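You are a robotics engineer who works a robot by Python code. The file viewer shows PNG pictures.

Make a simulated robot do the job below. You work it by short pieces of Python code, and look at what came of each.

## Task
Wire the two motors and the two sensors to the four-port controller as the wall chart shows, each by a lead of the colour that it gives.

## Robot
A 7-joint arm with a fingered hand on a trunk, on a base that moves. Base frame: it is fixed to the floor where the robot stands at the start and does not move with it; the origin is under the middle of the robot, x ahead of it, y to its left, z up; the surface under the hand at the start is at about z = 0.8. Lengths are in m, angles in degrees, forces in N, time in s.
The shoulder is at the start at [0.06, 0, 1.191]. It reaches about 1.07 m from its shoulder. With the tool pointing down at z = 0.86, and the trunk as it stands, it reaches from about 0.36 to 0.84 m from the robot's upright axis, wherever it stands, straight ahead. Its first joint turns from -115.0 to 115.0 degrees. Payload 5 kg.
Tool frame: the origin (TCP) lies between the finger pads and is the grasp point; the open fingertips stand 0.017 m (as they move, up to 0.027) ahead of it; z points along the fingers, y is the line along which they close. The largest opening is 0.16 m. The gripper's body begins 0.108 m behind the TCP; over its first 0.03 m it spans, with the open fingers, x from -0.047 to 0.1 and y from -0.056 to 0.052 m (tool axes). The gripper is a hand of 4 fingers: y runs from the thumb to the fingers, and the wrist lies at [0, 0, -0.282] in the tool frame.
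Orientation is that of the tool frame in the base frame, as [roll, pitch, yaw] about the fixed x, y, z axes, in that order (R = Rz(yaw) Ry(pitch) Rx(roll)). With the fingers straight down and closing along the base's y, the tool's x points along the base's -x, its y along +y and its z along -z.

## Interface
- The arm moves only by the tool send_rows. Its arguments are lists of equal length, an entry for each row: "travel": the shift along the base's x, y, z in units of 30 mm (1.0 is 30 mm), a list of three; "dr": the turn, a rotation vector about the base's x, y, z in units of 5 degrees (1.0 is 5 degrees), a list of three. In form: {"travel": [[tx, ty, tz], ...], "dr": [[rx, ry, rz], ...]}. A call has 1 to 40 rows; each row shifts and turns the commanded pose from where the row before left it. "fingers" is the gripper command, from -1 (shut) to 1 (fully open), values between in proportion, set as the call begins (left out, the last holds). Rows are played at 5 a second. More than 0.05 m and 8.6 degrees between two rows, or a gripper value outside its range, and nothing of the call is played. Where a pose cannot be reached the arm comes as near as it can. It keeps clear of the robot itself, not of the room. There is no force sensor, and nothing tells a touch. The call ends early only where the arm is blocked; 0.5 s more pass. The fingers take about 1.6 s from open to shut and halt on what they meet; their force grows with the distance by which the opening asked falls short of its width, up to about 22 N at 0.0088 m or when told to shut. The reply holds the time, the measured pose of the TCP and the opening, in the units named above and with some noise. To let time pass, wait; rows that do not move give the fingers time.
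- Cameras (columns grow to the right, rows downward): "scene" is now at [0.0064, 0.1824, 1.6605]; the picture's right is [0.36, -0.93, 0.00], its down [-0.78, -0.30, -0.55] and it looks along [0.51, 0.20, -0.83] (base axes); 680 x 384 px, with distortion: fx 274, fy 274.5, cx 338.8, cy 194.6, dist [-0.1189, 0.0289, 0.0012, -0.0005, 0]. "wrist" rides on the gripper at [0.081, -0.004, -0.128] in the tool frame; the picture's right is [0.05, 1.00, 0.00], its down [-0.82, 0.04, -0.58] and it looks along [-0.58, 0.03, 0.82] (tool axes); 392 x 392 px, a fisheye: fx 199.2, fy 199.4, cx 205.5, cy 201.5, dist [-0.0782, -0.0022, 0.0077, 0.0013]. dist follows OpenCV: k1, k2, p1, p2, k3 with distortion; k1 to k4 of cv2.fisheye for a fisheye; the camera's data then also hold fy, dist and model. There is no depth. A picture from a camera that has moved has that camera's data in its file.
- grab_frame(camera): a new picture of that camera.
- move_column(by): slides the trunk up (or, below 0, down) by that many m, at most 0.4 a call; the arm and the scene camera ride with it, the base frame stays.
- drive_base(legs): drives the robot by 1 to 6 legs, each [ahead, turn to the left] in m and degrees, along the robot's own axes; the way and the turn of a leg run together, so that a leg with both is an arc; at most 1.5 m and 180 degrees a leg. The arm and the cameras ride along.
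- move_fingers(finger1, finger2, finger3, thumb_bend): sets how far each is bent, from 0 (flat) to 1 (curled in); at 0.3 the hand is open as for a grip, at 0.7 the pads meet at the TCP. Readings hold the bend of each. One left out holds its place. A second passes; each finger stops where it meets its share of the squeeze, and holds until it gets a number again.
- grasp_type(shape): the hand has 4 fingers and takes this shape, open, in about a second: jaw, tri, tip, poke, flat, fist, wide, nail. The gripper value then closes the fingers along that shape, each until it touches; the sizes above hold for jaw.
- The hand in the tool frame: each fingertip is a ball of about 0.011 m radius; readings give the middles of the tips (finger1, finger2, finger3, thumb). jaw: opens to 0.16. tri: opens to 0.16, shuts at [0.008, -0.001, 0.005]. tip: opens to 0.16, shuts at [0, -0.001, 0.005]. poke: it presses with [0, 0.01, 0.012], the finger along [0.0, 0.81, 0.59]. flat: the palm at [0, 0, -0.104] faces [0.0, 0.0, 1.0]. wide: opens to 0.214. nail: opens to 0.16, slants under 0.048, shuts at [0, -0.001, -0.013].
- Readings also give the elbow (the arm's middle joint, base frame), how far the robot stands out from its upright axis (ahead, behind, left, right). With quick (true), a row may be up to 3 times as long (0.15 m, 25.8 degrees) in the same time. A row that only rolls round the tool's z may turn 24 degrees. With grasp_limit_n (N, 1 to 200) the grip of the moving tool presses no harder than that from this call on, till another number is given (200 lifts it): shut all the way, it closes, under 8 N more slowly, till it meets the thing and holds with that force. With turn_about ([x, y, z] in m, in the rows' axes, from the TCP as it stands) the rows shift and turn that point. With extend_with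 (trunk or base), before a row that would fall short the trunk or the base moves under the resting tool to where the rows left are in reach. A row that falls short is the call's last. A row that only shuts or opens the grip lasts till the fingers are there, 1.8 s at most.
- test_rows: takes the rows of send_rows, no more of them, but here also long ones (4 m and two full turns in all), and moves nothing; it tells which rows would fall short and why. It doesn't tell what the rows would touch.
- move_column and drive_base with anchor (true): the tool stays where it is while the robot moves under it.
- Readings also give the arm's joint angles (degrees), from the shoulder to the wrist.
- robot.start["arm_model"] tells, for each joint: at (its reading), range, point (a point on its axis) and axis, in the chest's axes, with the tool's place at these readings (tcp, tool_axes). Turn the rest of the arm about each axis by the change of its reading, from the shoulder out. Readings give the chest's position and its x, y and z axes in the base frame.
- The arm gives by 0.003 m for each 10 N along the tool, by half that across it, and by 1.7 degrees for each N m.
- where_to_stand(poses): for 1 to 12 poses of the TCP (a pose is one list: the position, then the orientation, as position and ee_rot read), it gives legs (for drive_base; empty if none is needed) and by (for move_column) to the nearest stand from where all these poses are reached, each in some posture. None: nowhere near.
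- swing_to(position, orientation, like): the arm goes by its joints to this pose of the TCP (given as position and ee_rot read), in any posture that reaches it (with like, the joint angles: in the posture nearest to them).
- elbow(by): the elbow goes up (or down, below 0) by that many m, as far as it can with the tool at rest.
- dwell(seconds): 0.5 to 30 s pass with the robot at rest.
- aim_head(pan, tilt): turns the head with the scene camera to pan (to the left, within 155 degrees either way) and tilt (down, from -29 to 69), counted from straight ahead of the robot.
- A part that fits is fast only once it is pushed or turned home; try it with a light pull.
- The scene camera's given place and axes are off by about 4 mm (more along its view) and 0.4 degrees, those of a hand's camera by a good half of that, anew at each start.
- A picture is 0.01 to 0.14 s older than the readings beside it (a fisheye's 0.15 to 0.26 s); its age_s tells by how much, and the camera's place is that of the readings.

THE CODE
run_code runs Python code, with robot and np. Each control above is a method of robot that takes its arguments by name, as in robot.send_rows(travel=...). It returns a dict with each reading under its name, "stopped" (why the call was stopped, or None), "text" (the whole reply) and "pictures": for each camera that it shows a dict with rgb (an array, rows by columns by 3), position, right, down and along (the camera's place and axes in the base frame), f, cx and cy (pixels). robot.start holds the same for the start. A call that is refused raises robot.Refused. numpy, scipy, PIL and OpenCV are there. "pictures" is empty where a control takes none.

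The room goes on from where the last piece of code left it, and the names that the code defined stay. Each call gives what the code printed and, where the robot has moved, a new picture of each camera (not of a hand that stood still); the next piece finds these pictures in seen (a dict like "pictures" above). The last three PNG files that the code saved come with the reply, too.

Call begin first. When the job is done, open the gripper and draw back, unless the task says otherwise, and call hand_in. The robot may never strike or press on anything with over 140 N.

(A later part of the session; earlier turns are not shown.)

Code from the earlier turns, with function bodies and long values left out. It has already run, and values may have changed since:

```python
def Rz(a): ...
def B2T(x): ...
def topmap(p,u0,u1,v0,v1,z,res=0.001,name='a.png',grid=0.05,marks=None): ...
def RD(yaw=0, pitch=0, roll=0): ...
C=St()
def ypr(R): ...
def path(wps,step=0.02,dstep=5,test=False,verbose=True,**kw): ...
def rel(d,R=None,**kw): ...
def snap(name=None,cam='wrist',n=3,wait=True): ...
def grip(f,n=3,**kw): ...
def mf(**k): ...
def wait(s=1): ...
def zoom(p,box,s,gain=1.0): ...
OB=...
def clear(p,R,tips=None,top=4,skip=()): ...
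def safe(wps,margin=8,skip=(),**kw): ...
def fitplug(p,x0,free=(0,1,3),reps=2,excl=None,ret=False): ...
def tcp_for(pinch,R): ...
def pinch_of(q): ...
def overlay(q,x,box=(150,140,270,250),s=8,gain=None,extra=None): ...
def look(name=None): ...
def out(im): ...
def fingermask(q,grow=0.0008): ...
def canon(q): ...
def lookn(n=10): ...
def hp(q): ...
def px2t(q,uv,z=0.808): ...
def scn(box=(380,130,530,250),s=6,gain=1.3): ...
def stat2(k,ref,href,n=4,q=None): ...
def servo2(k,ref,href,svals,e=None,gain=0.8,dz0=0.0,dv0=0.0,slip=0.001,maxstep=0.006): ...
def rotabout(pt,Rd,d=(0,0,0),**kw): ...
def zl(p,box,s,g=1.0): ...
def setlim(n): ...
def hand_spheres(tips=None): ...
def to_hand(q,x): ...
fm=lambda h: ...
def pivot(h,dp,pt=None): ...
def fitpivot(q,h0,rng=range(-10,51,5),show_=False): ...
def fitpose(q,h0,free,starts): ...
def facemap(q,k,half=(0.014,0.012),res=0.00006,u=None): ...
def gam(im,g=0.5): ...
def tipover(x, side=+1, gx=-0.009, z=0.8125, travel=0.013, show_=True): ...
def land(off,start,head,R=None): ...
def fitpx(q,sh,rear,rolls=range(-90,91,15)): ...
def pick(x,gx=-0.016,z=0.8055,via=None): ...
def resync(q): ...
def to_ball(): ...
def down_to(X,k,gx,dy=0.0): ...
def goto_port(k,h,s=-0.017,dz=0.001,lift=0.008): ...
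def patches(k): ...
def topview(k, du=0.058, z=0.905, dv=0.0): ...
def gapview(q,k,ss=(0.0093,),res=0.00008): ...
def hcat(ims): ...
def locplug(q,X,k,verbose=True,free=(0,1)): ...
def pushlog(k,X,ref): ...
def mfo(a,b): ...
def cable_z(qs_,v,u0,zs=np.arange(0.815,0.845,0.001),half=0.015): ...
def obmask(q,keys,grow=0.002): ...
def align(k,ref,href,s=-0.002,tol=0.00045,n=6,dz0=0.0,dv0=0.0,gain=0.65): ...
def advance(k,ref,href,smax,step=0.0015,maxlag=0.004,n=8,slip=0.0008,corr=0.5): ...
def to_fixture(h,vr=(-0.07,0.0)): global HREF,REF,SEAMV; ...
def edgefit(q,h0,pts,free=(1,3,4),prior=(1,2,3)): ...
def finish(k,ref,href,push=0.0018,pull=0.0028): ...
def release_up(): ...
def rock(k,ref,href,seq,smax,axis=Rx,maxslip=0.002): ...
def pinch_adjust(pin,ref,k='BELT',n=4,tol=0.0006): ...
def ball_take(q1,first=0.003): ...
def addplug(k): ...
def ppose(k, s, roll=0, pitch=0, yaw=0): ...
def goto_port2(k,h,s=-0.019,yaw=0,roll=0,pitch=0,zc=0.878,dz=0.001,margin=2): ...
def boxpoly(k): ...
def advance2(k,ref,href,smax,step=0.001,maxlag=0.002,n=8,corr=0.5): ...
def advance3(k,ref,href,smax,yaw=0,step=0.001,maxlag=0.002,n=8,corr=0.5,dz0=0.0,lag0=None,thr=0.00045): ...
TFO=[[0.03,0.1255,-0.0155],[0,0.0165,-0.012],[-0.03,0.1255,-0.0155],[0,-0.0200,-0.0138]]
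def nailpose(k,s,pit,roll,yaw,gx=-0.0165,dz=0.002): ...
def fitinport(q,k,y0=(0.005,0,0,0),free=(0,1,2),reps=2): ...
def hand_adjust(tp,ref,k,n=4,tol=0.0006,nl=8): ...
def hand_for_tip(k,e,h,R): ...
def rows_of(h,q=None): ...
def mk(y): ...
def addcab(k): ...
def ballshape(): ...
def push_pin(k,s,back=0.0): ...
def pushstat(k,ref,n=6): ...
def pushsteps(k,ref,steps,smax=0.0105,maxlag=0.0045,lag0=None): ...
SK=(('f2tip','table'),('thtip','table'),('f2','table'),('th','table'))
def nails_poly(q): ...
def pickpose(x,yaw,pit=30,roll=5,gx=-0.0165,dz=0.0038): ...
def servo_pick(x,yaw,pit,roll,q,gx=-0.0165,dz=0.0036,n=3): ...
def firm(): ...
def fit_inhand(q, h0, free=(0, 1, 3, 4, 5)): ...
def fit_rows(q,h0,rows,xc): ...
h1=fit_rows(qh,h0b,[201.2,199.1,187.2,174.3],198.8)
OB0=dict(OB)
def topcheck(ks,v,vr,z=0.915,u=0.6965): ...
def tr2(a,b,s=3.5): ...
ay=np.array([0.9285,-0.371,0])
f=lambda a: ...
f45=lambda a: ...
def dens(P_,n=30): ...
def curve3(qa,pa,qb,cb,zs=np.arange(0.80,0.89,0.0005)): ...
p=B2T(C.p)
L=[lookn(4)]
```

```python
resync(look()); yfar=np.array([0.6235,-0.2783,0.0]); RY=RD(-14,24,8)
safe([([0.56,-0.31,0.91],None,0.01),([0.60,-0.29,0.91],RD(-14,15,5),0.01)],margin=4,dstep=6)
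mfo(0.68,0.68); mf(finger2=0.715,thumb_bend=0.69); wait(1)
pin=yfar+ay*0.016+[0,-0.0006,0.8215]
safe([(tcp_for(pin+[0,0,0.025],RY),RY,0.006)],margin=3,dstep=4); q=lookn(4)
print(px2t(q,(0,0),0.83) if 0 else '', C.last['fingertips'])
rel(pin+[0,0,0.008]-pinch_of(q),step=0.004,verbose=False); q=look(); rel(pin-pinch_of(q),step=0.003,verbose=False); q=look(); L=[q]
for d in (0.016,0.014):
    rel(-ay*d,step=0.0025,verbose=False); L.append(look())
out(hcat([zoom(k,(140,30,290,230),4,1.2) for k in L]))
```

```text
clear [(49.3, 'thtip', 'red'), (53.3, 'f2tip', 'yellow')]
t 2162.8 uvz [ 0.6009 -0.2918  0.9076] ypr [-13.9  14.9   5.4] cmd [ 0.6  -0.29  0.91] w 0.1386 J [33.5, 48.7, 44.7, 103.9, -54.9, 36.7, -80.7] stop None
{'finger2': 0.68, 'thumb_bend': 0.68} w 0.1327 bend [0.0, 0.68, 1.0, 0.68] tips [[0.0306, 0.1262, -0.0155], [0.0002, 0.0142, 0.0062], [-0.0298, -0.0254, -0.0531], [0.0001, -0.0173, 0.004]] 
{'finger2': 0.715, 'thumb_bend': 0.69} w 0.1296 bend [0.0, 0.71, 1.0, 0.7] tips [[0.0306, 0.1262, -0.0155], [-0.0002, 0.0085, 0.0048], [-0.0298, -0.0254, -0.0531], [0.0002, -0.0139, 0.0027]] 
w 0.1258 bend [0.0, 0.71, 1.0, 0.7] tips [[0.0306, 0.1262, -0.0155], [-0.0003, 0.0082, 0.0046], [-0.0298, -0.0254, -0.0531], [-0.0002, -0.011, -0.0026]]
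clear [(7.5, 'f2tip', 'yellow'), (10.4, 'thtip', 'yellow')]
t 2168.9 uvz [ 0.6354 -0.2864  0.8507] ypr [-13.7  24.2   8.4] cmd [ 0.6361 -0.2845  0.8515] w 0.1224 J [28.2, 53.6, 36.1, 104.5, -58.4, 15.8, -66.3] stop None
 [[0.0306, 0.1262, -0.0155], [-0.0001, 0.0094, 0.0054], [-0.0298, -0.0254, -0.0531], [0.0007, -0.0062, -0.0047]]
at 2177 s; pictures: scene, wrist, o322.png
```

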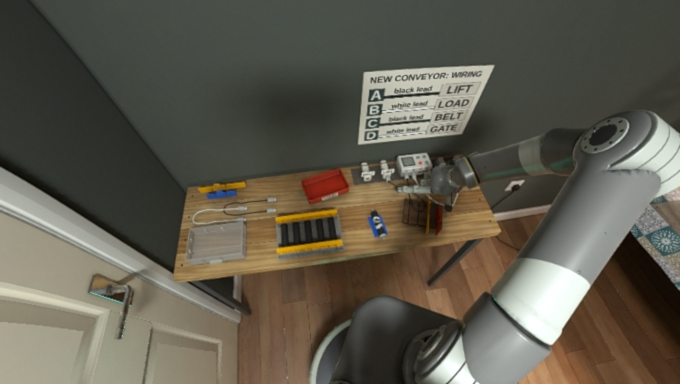

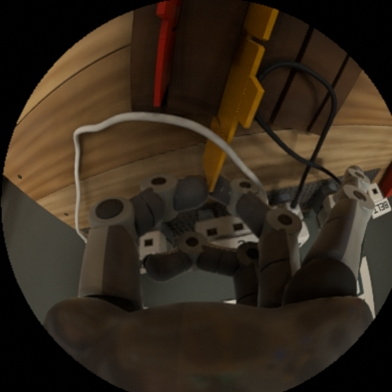

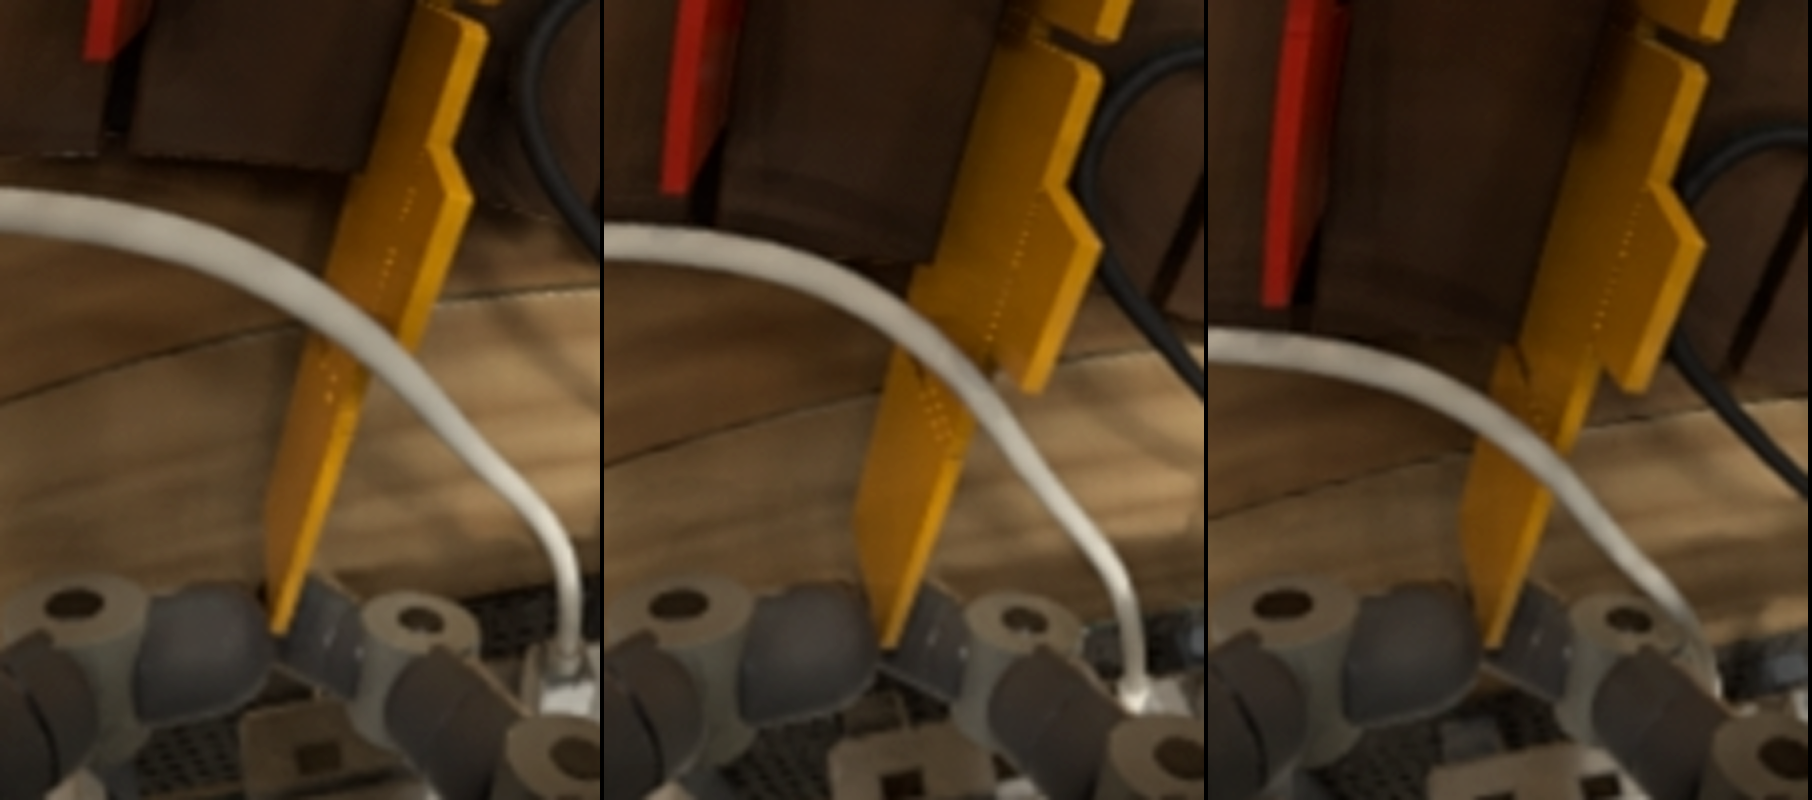

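```python
L=[L[-1]]
for d in (0.007,0.006):
    rel(-ay*d+[0,0,0.001],step=0.0025,verbose=False); L.append(look())
out(hcat([np.clip(topmap(k,0.50,0.62,-0.32,-0.2,0.816,0.0002,None)*1.6,0,255).astype(np.uint8) for k in L]))
rel(ay*0.008,step=0.003,verbose=False); rel([0.002,0,0.045],step=0.005,verbose=False)
safe([([0.58,-0.28,0.93],RD(-22,0,0),0.012)],margin=3); qr1=lookn(8); out(zoom(qr1,(0,0,392,260),4.5,1.2))
```

```text
clear [(28.3, 'f2tip', 'yellow'), (33.2, 'f2tip', 'ytab')]
t 2184.9 uvz [ 0.5797 -0.2815  0.9288] ypr [-21.9   0.    0.4] cmd [ 0.58 -0.28  0.93] w 0.1219 J [25.1, 48.0, 41.4, 95.1, -54.4, 60.7, -83.1] stop None
at 2185 s; pictures: scene, wrist, o323.png, o324.png
```

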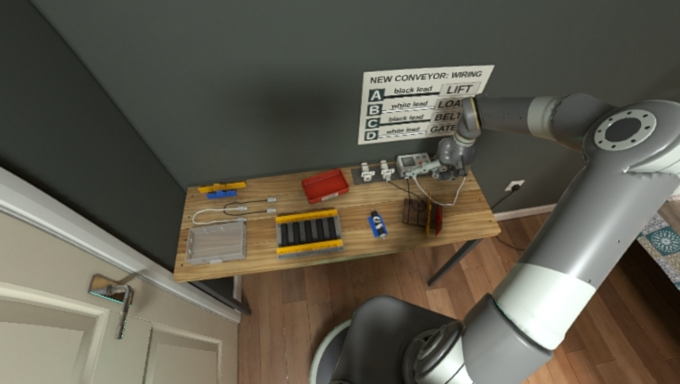

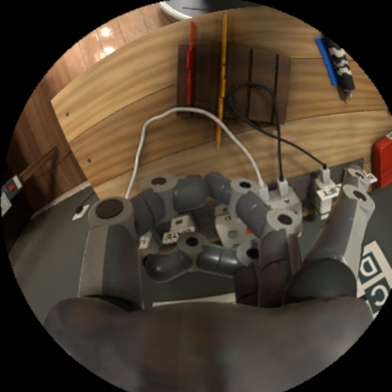

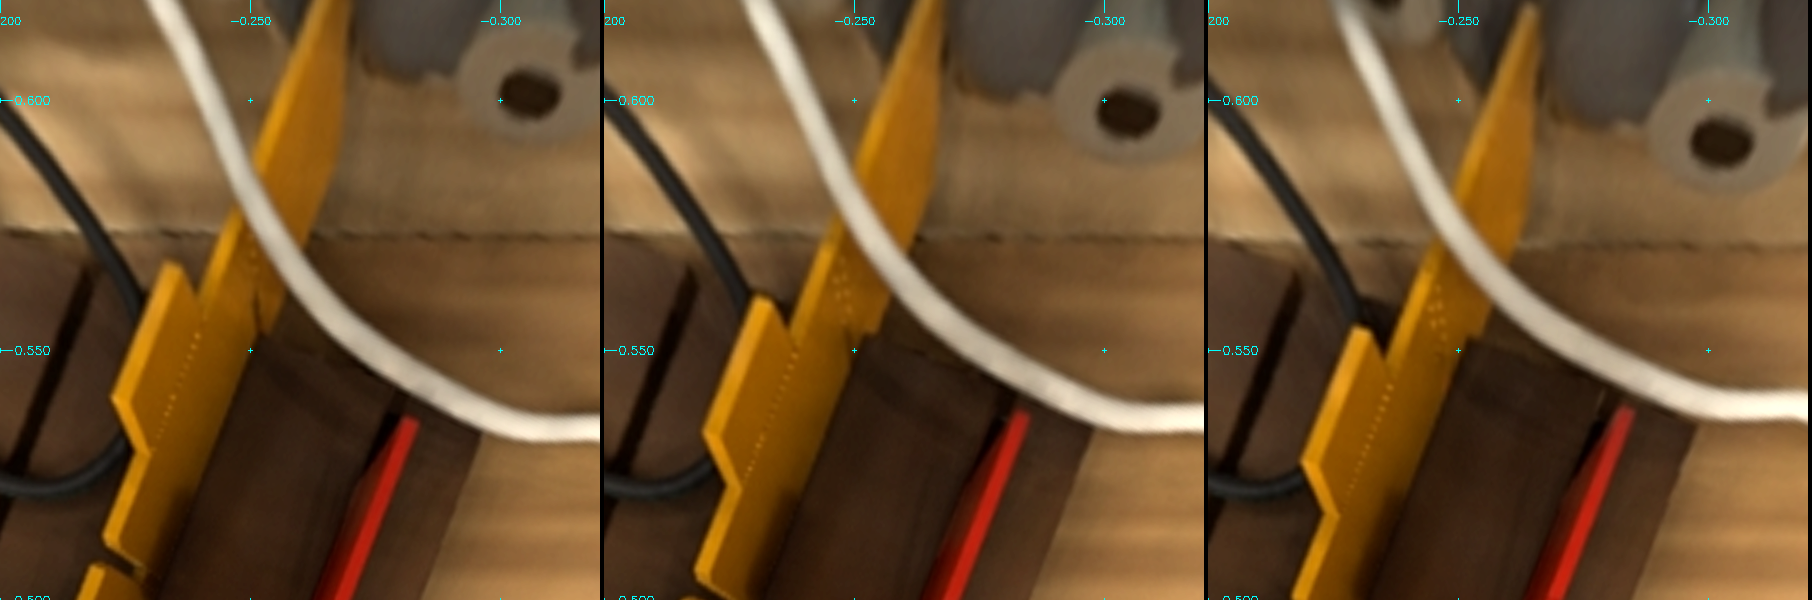

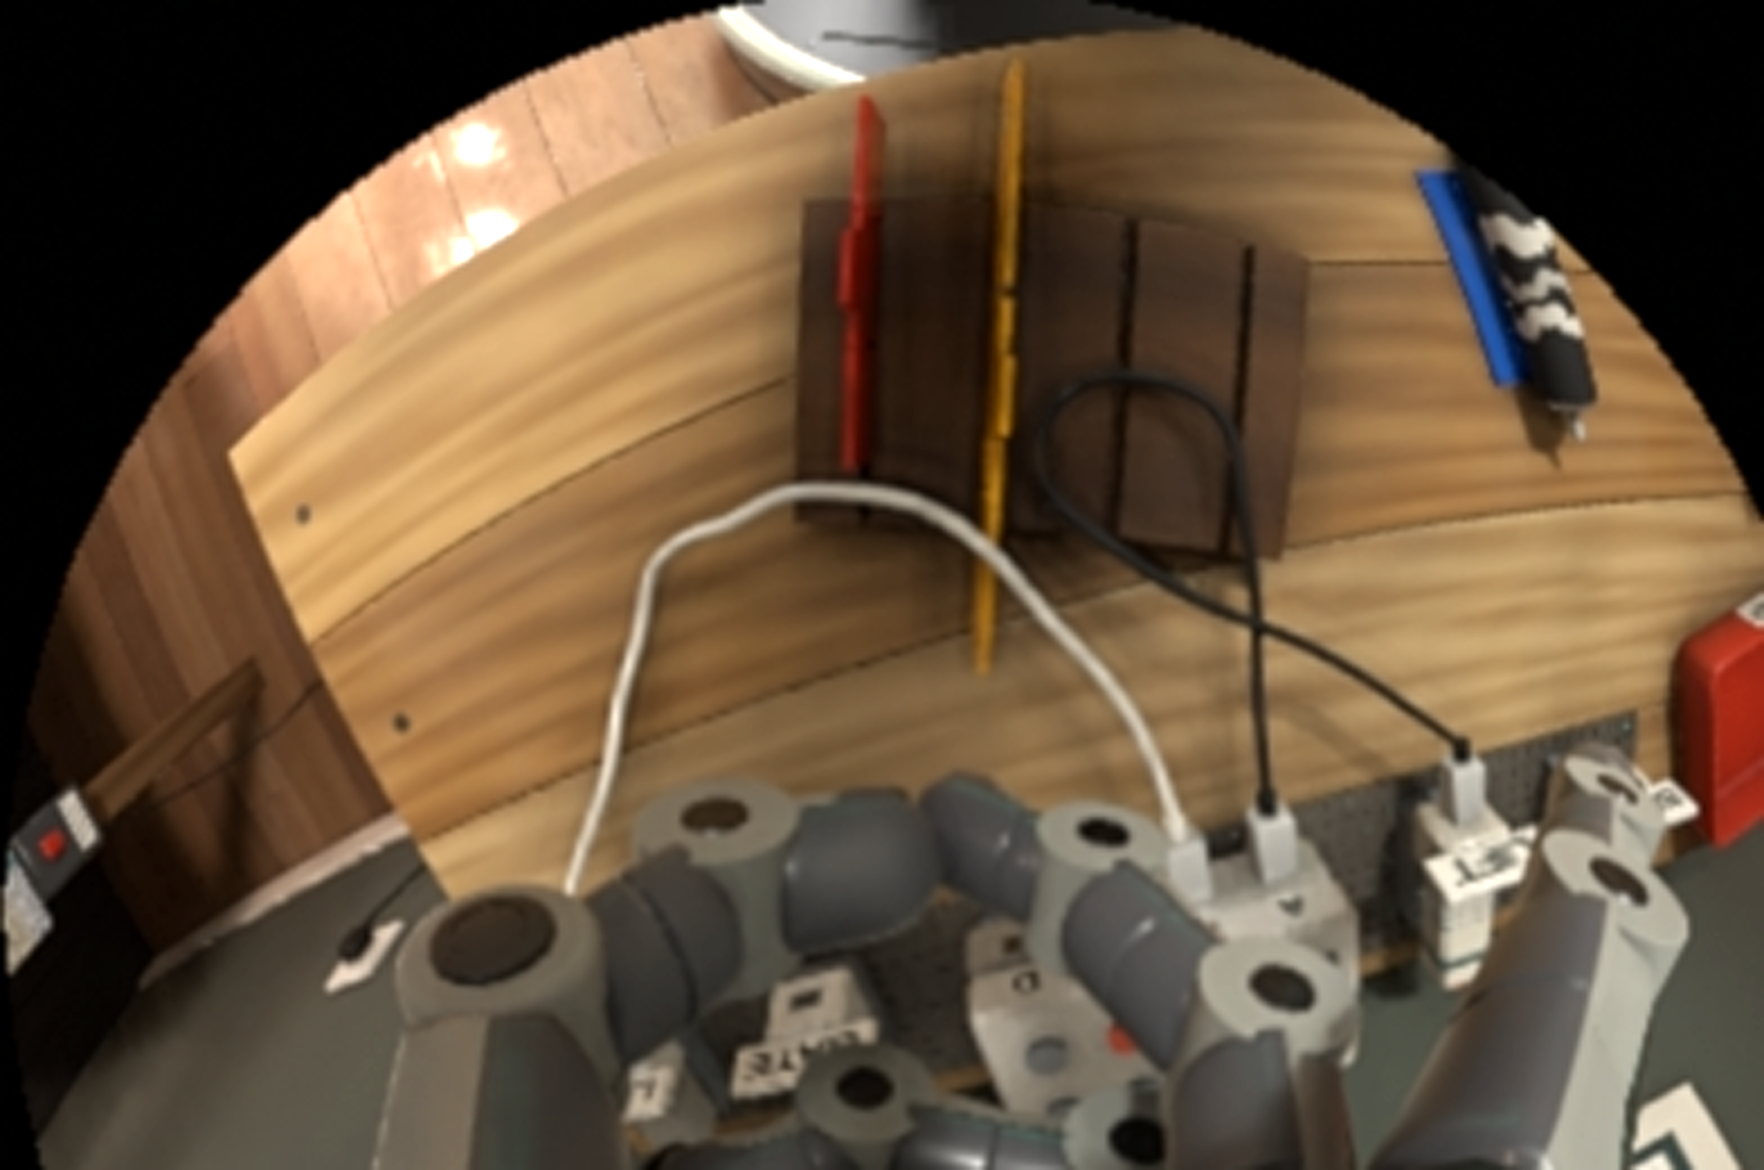

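```python
for n,a in (('yfar',(984,672)),('ynear',(1015,60)),('rnear',(865,97)),('rfar',(850,468))): print(n,px2t(qr1,f45(a),0.831))
p=snap(cam='scene',n=8,wait=False); p0=robot.start['pictures']['scene']
ims=[topmap(k,0.40,0.70,-0.48,-0.08,0.825,0.0005,None) for k in (p0,p)]
out(np.clip(hcat(ims)*1.3,0,255).astype(np.uint8))
out(np.clip(topmap(p,0.40,0.78,-0.1,0.66,0.803,0.0005,None)*1.3,0,255).astype(np.uint8))
for k in ('yellow','ytab'): OB[k]=OB0[k]
```

```text
yfar [ 0.5906 -0.2638  0.831 ]
ynear [ 0.4215 -0.1984  0.831 ]
rnear [ 0.4225 -0.2381  0.831 ]
rfar [ 0.5254 -0.2778  0.831 ]
at 2185 s; pictures: o325.png, o326.png
```

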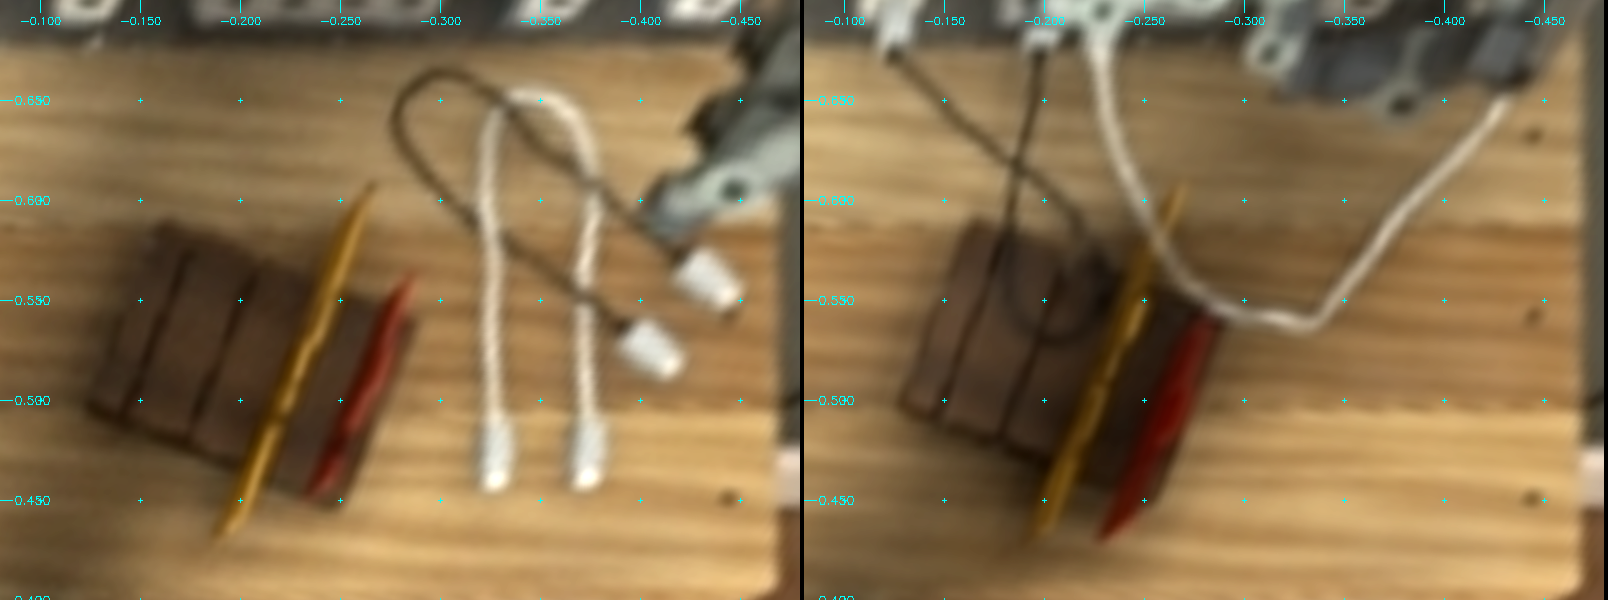

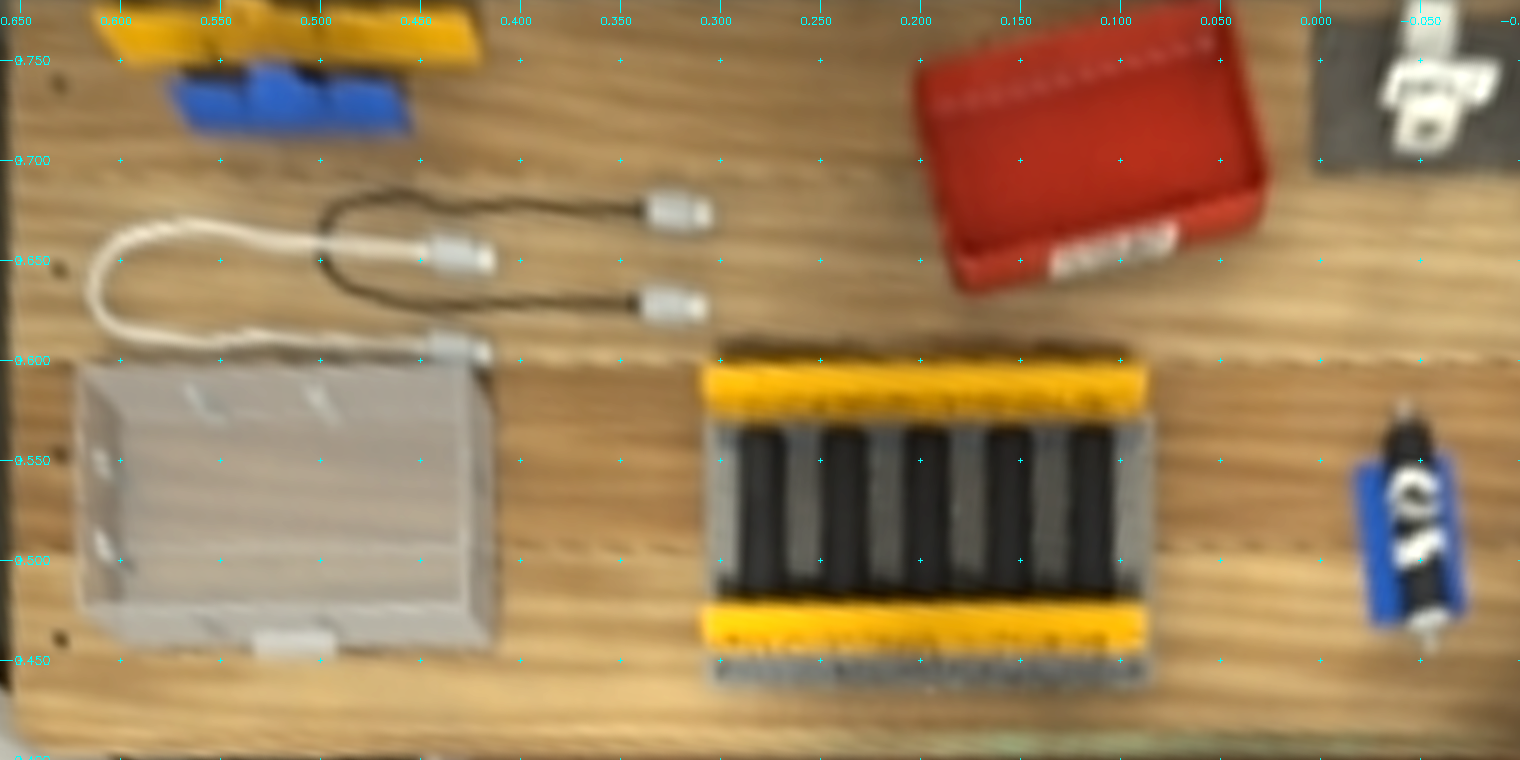

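```python
resync(qr1)
c,h,y=OB0['red']; OB['red']=(c-ay*0.02+[0,-0.004,0],h,y)
safe([([0.58,-0.2,0.96],RD(-22,0,0),0.02)],margin=6)
C.last=robot.grasp_type(shape='nail'); grip(-0.79,6,grasp_limit_n=200)
W=[([0.58,0.1,0.96],RD(-50,0,0),0.025),([0.60,0.33,0.95],RD(-90,0,0),0.02)]
safe(W,margin=8,dstep=7); print(C.last['elbow'],B2T(np.array(C.last['elbow'])))
ql=lookn(8); out(zoom(ql,(0,0,392,260),4.5,1.2))
```

```text
clear [(74.3, 'f2tip', 'yellow'), (78.9, 'f2tip', 'ytab')]
t 2186.8 uvz [ 0.5766 -0.2     0.958 ] ypr [-22.   -0.    0.3] cmd [ 0.58 -0.2   0.96] w 0.1219 J [21.0, 41.9, 43.9, 101.7, -52.2, 60.0, -75.1] stop None
f -0.79 w 0.0167 bend [0.02, 0.71, 0.03, 0.56] tips [[0.0297, 0.1242, -0.0139], [0.0001, 0.0179, -0.0121], [-0.0304, 0.1218, -0.0119], [0.0004, -0.0211, -0.0151]] 
clear [(37.8, 'f1', 'wall'), (40.2, 'f3', 'wall')]
t 2196.9 uvz [0.5984 0.3277 0.9501] ypr [-90.1   0.1   0.4] cmd [0.6  0.33 0.95] w 0.0167 J [-43.9, 51.1, 31.5, 78.5, -47.7, 68.4, 32.3] stop None
[0.2763, 0.2382, 1.4117] [0.3584 0.0681 1.4117]
at 2197 s; pictures: scene, wrist, o327.png
```

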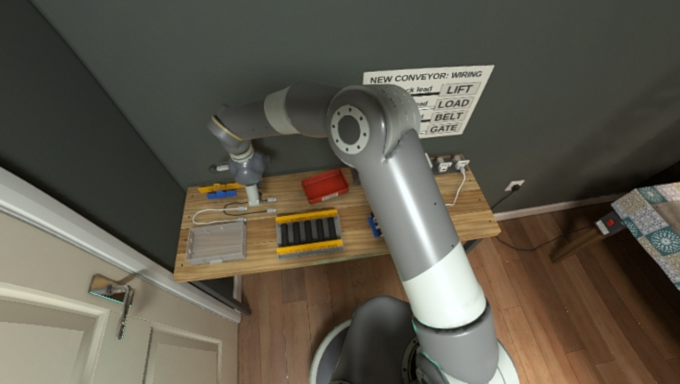

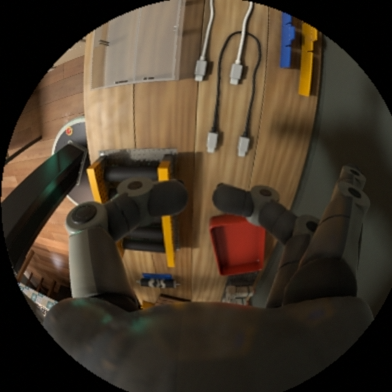

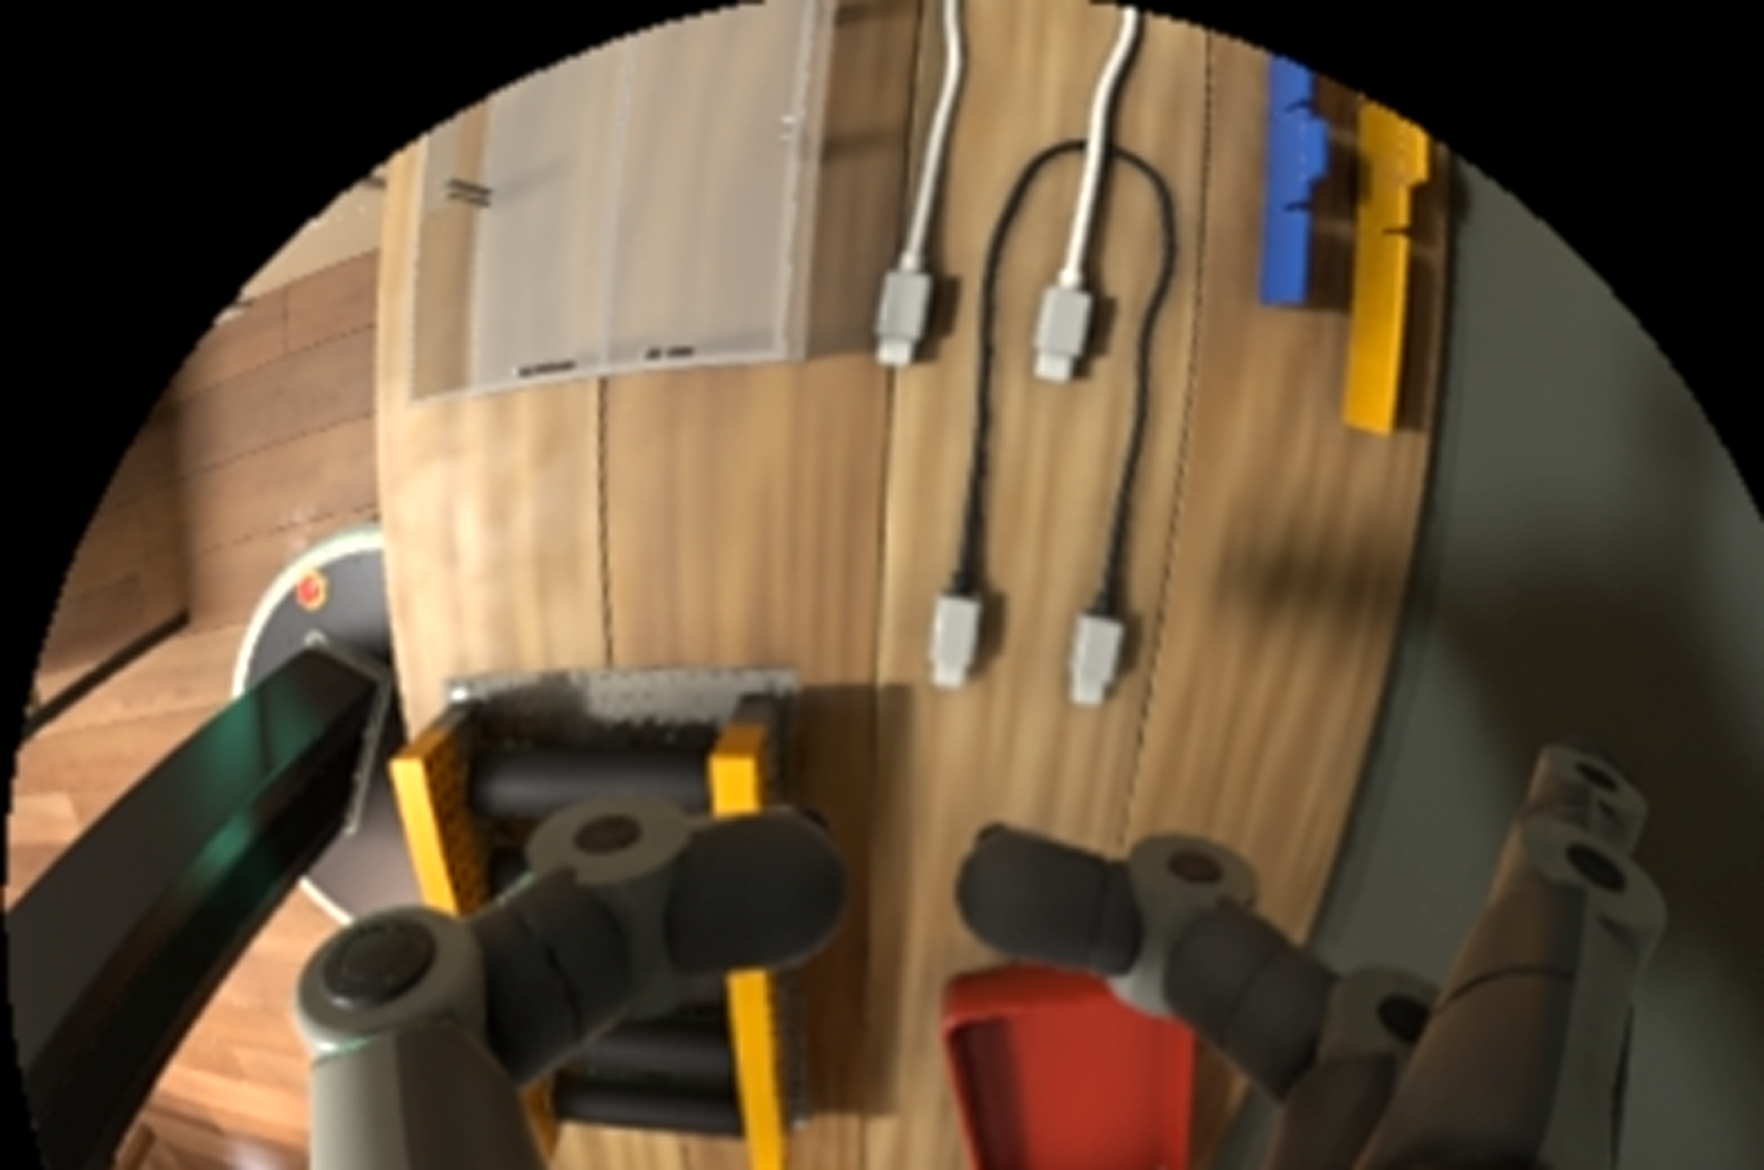

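```python
xK=fitpx(ql,f45((952,665)),f45((961,597)),rolls=(0,)); xK2=fitpx(ql,f45((1092,682)),f45((1102,617)),rolls=(0,))
xW3=fitpx(ql,f45((899,340)),f45((910,272)),rolls=(0,)); xW4=fitpx(ql,f45((1058,352)),f45((1068,290)),rolls=(0,))
for n,a,z in (('blue end',(1283,302),0.825),('yel end',(1368,428),0.83),('conv corner',(797,672),0.803),('conv top',(760,755),0.857),('box corner',(805,357),0.803),('box top',(787,360),0.84)): print(n,px2t(ql,f45(a),z))
for yaw in (xK[3],xK[3]+8,xK[3]-8):
    p,R=pickpose(xK,yaw,31,6); print(round(yaw),p,clear(p,R,tips=TFO,skip=SK,top=5))
p,R=pickpose(xK,xK[3],31,6)
print(path([(p+[0,0,0.08],R,0.012),(p,R,0.008),(p+[0,-0.09,0.01],R,0.012)],test=True))
```

```text
7.3 [  0.6138   0.3124   0.8056 -95.7589   0.       0.    ]
7.1 [  0.66     0.3091   0.8056 -95.0429   0.       0.    ]
7.7 [  0.5923   0.4181   0.8056 -95.3163   0.       0.    ]
7.0 [  0.6392   0.4169   0.8056 -95.5276   0.       0.    ]
blue end [0.7028 0.4478 0.825 ]
yel end [0.7334 0.4132 0.83  ]
conv corner [0.5644 0.3048 0.803 ]
conv top [0.5604 0.3    0.857 ]
box corner [0.5649 0.4116 0.803 ]
box top [0.5647 0.4103 0.84  ]
-96 [0.6162 0.3287 0.8094] [(10.4, 'f1', 'table'), (18.0, 'f1', 'wall'), (26.4, 'f3', 'wall'), (26.5, 'th', 'clear'), (30.3, 'cam', 'clear')]
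-88 [0.6162 0.3288 0.8094] [(10.4, 'f1', 'table'), (18.3, 'cam', 'clear'), (22.1, 'f1', 'wall'), (23.4, 'f3', 'wall'), (23.5, 'f1', 'gauges2')]
-104 [0.6162 0.3286 0.8094] [(10.4, 'f1', 'table'), (16.3, 'f1', 'wall'), (19.8, 'th', 'clear'), (31.7, 'f3', 'wall'), (36.0, 'cam', 'gauges')]
every row is in reach
fingertips at the last pose, as now bent (base frame): [[0.513, 0.596, 0.83], [0.427, 0.527, 0.832], [0.53, 0.546, 0.859], [0.391, 0.512, 0.83]]
at 2197 s; pictures: scene, wrist
```

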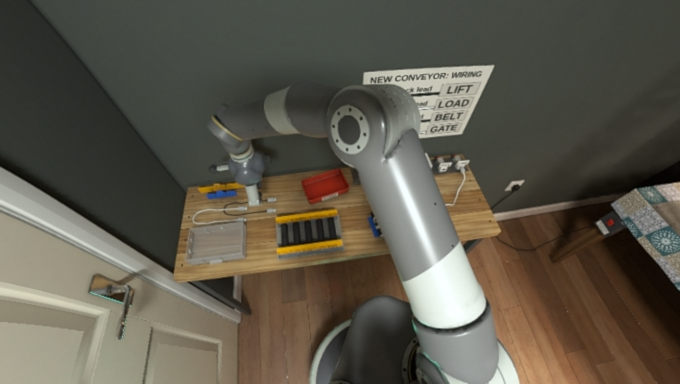

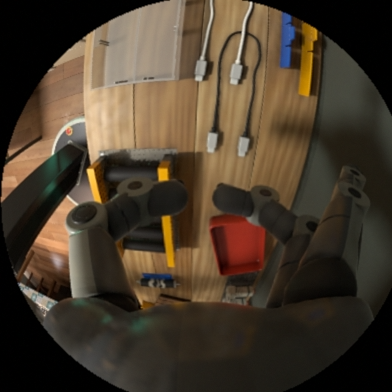

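```python
resync(ql); p,R=pickpose(xK,xK[3],31,6)
safe([(p+[-0.005,0.005,0.10],R,0.008),(p+[0,0.003,0.04],R,0.006),(p+[0,0,0.014],R,0.004)],margin=3,dstep=4,skip=SK); print(B2T(np.array(C.last['elbow'])))
q=lookn(8); x2,rms,fv=fitplug(q,xK,excl=fingermask(q)); print(x2,rms,(q['hand'][0]-p)*1e3,ypr(q['hand'][1]))
out(overlay(q,x2,box=(160,135,250,215),s=9,extra=nails_poly(q))); out(zoom(q,(0,0,392,392),3,1.2))
```

```text
clear [(19.3, 'f1', 'wall'), (23.0, 'f1', 'table')]
t 2203.2 uvz [0.6166 0.3307 0.8235] ypr [-95.4  31.2   6. ] cmd [0.6162 0.3287 0.8234] w 0.0167 J [-69.2, 80.1, 9.9, 39.3, -65.7, 101.3, 29.2] stop None
[0.3474 0.218  1.2195]
[  0.6134   0.3082   0.8056 -94.0629   0.       0.    ] 12.740073415175594 [-0.0848  2.5206 13.881 ] [-95.4167  31.1939   6.0369]
at 2204 s; pictures: scene, wrist, o328.png, o329.png
```

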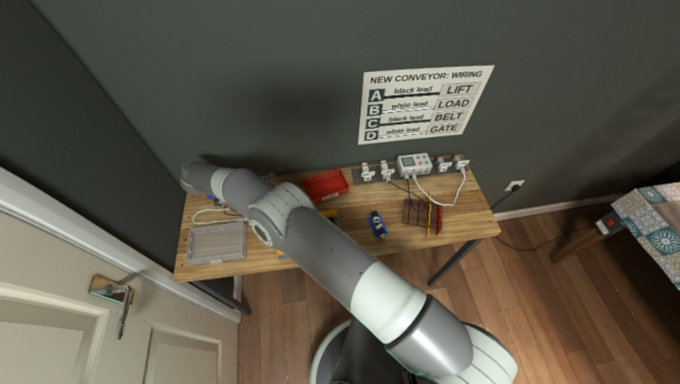

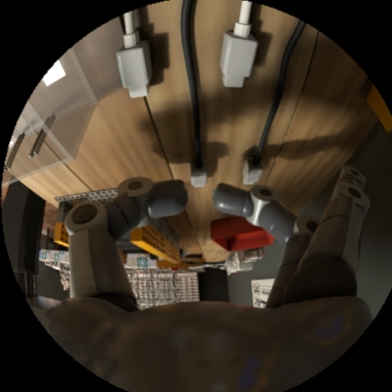

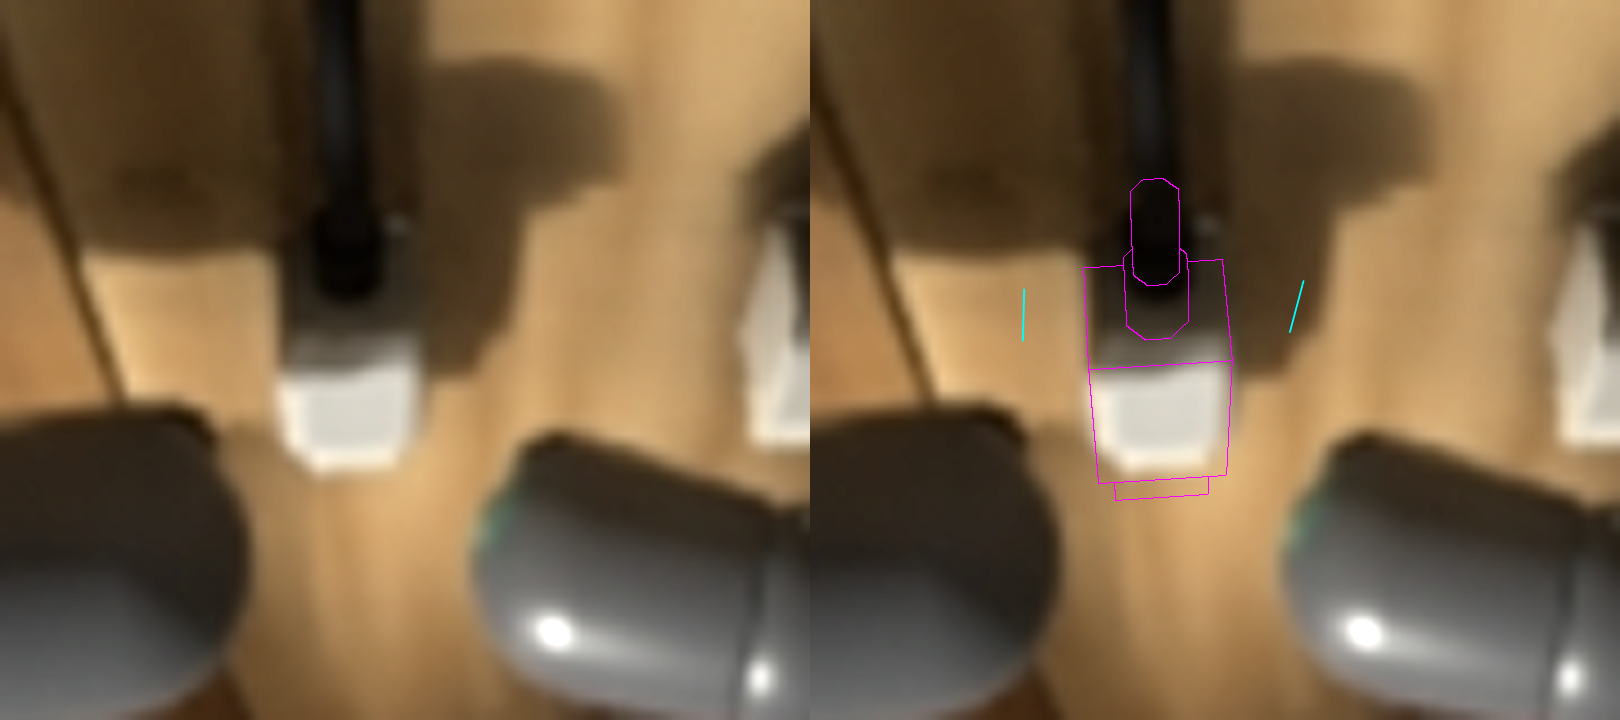

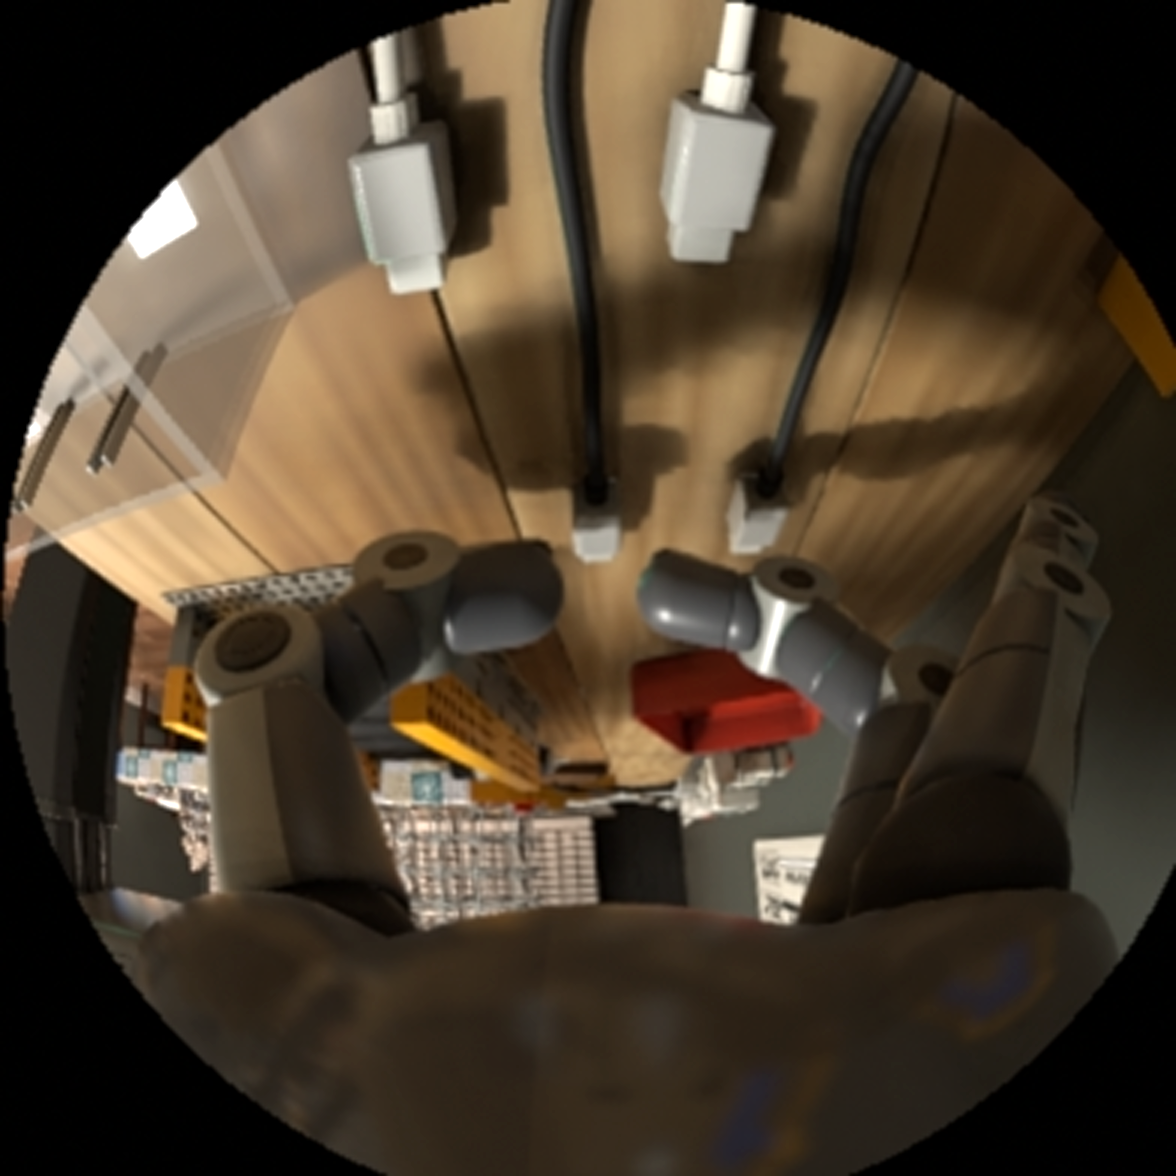

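```python
def from_nose(q,uv,yaw):
    X=px2t(q,uv,0.8056+0.0033); return np.r_[X[:2]-(Rz(yaw)@[0.0081,0,0])[:2],0.8056,yaw,0,0]
x2=from_nose(q,(198.6,186.6),xK[3]); print(x2,xK)
def go_pick(x,q,pit=31,roll=6,gx=-0.0168,dz=0.0036,yaw=None):
    p,R=pickpose(x,x[3] if yaw is None else yaw,pit,roll,gx,dz)
    rel(p+[0,0,0.005]-q['hand'][0],step=0.003,verbose=False); q=lookn(3)
    rel((p-q['hand'][0])*[0.8,0.8,0.9],step=0.002,verbose=False); q=lookn(6); print('e',np.round((p-q['hand'][0])*1e3,1)); return q
q0=go_pick(x2,q); print(fm(to_hand(q0,x2)))
out(overlay(q0,x2,box=(160,145,250,225),s=9,extra=nails_poly(q0)))
```

```text
[  0.6141   0.3143   0.8056 -95.7589   0.       0.    ] [  0.6138   0.3124   0.8056 -95.7589   0.       0.    ]
e [-0.9  0.1 -0.5]
[ 12.4  -2.2 -12.   -0.3 -31.1  -6.2]
at 2207 s; pictures: scene, wrist, o330.png
```

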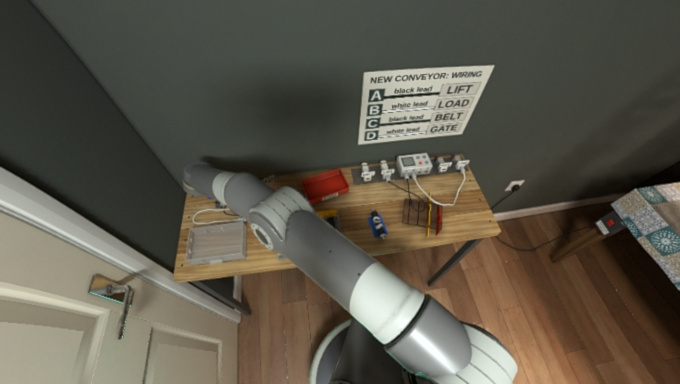

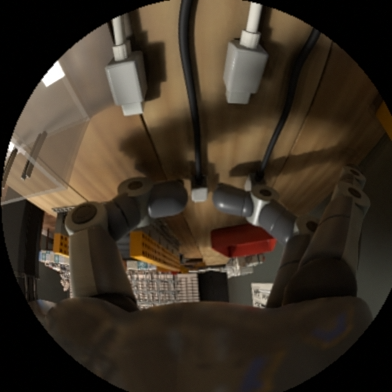

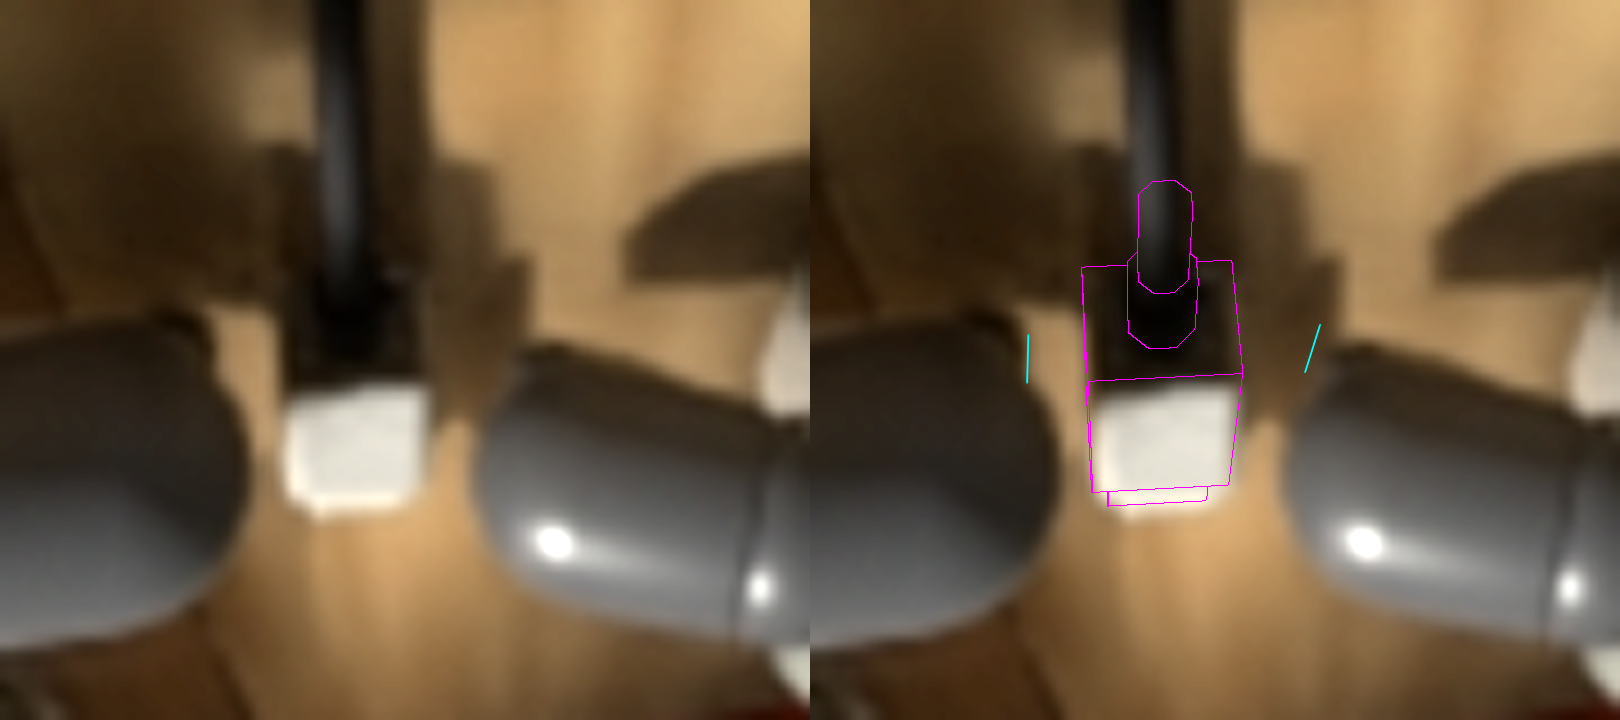

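```python
rel(Rz(xK[3])@[0.0012,0,0],step=0.002,verbose=False); q0=lookn(4); L=[q0]
grip(-1,6,grasp_limit_n=5); L.append(lookn(4))
rel([0,0,0.035],step=0.005,verbose=False); L.append(lookn(6))
L+=firm(); qh=L[-1]
out(hcat([zoom(k,(175,155,230,220),7,1.3) for k in L])); out(overlay(canon(qh),h1,box=(175,155,230,220),s=12))
```

```text
f -1 w 0.0047 bend [0.13, 0.74, 0.22, 0.59] tips [[0.03, 0.1093, -0.0018], [-0.0003, 0.0122, -0.0117], [-0.0301, 0.1005, 0.0018], [0.0007, -0.0171, -0.0136]] 
f -1 w 0.0042 bend [0.17, 0.74, 0.26, 0.59] tips [[0.0298, 0.1046, 0.0001], [-0.0003, 0.0122, -0.0117], [-0.03, 0.0945, 0.0039], [0.0009, -0.0172, -0.0127]] 
f -1 w 0.0027 bend [0.17, 0.74, 0.27, 0.6] tips [[0.0298, 0.1046, 0.0001], [0.0007, 0.012, -0.0109], [-0.0305, 0.0943, 0.0041], [0.0005, -0.0155, -0.0127]] 
{'finger1': 0.0, 'finger3': 0.0} w 0.1191 bend [0.1, 0.74, 0.05, 0.6] tips [[0.0298, 0.1142, -0.0068], [0.0007, 0.012, -0.0109], [-0.0294, 0.1215, -0.0121], [0.0005, -0.0155, -0.0127]] 
w 0.1179 bend [0.11, 0.74, 0.05, 0.6] tips [[0.0303, 0.1121, -0.005], [0.0007, 0.012, -0.0109], [-0.0298, 0.1219, -0.0126], [0.0005, -0.0155, -0.0127]]
at 2218 s; pictures: scene, wrist, o331.png, o332.png
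```

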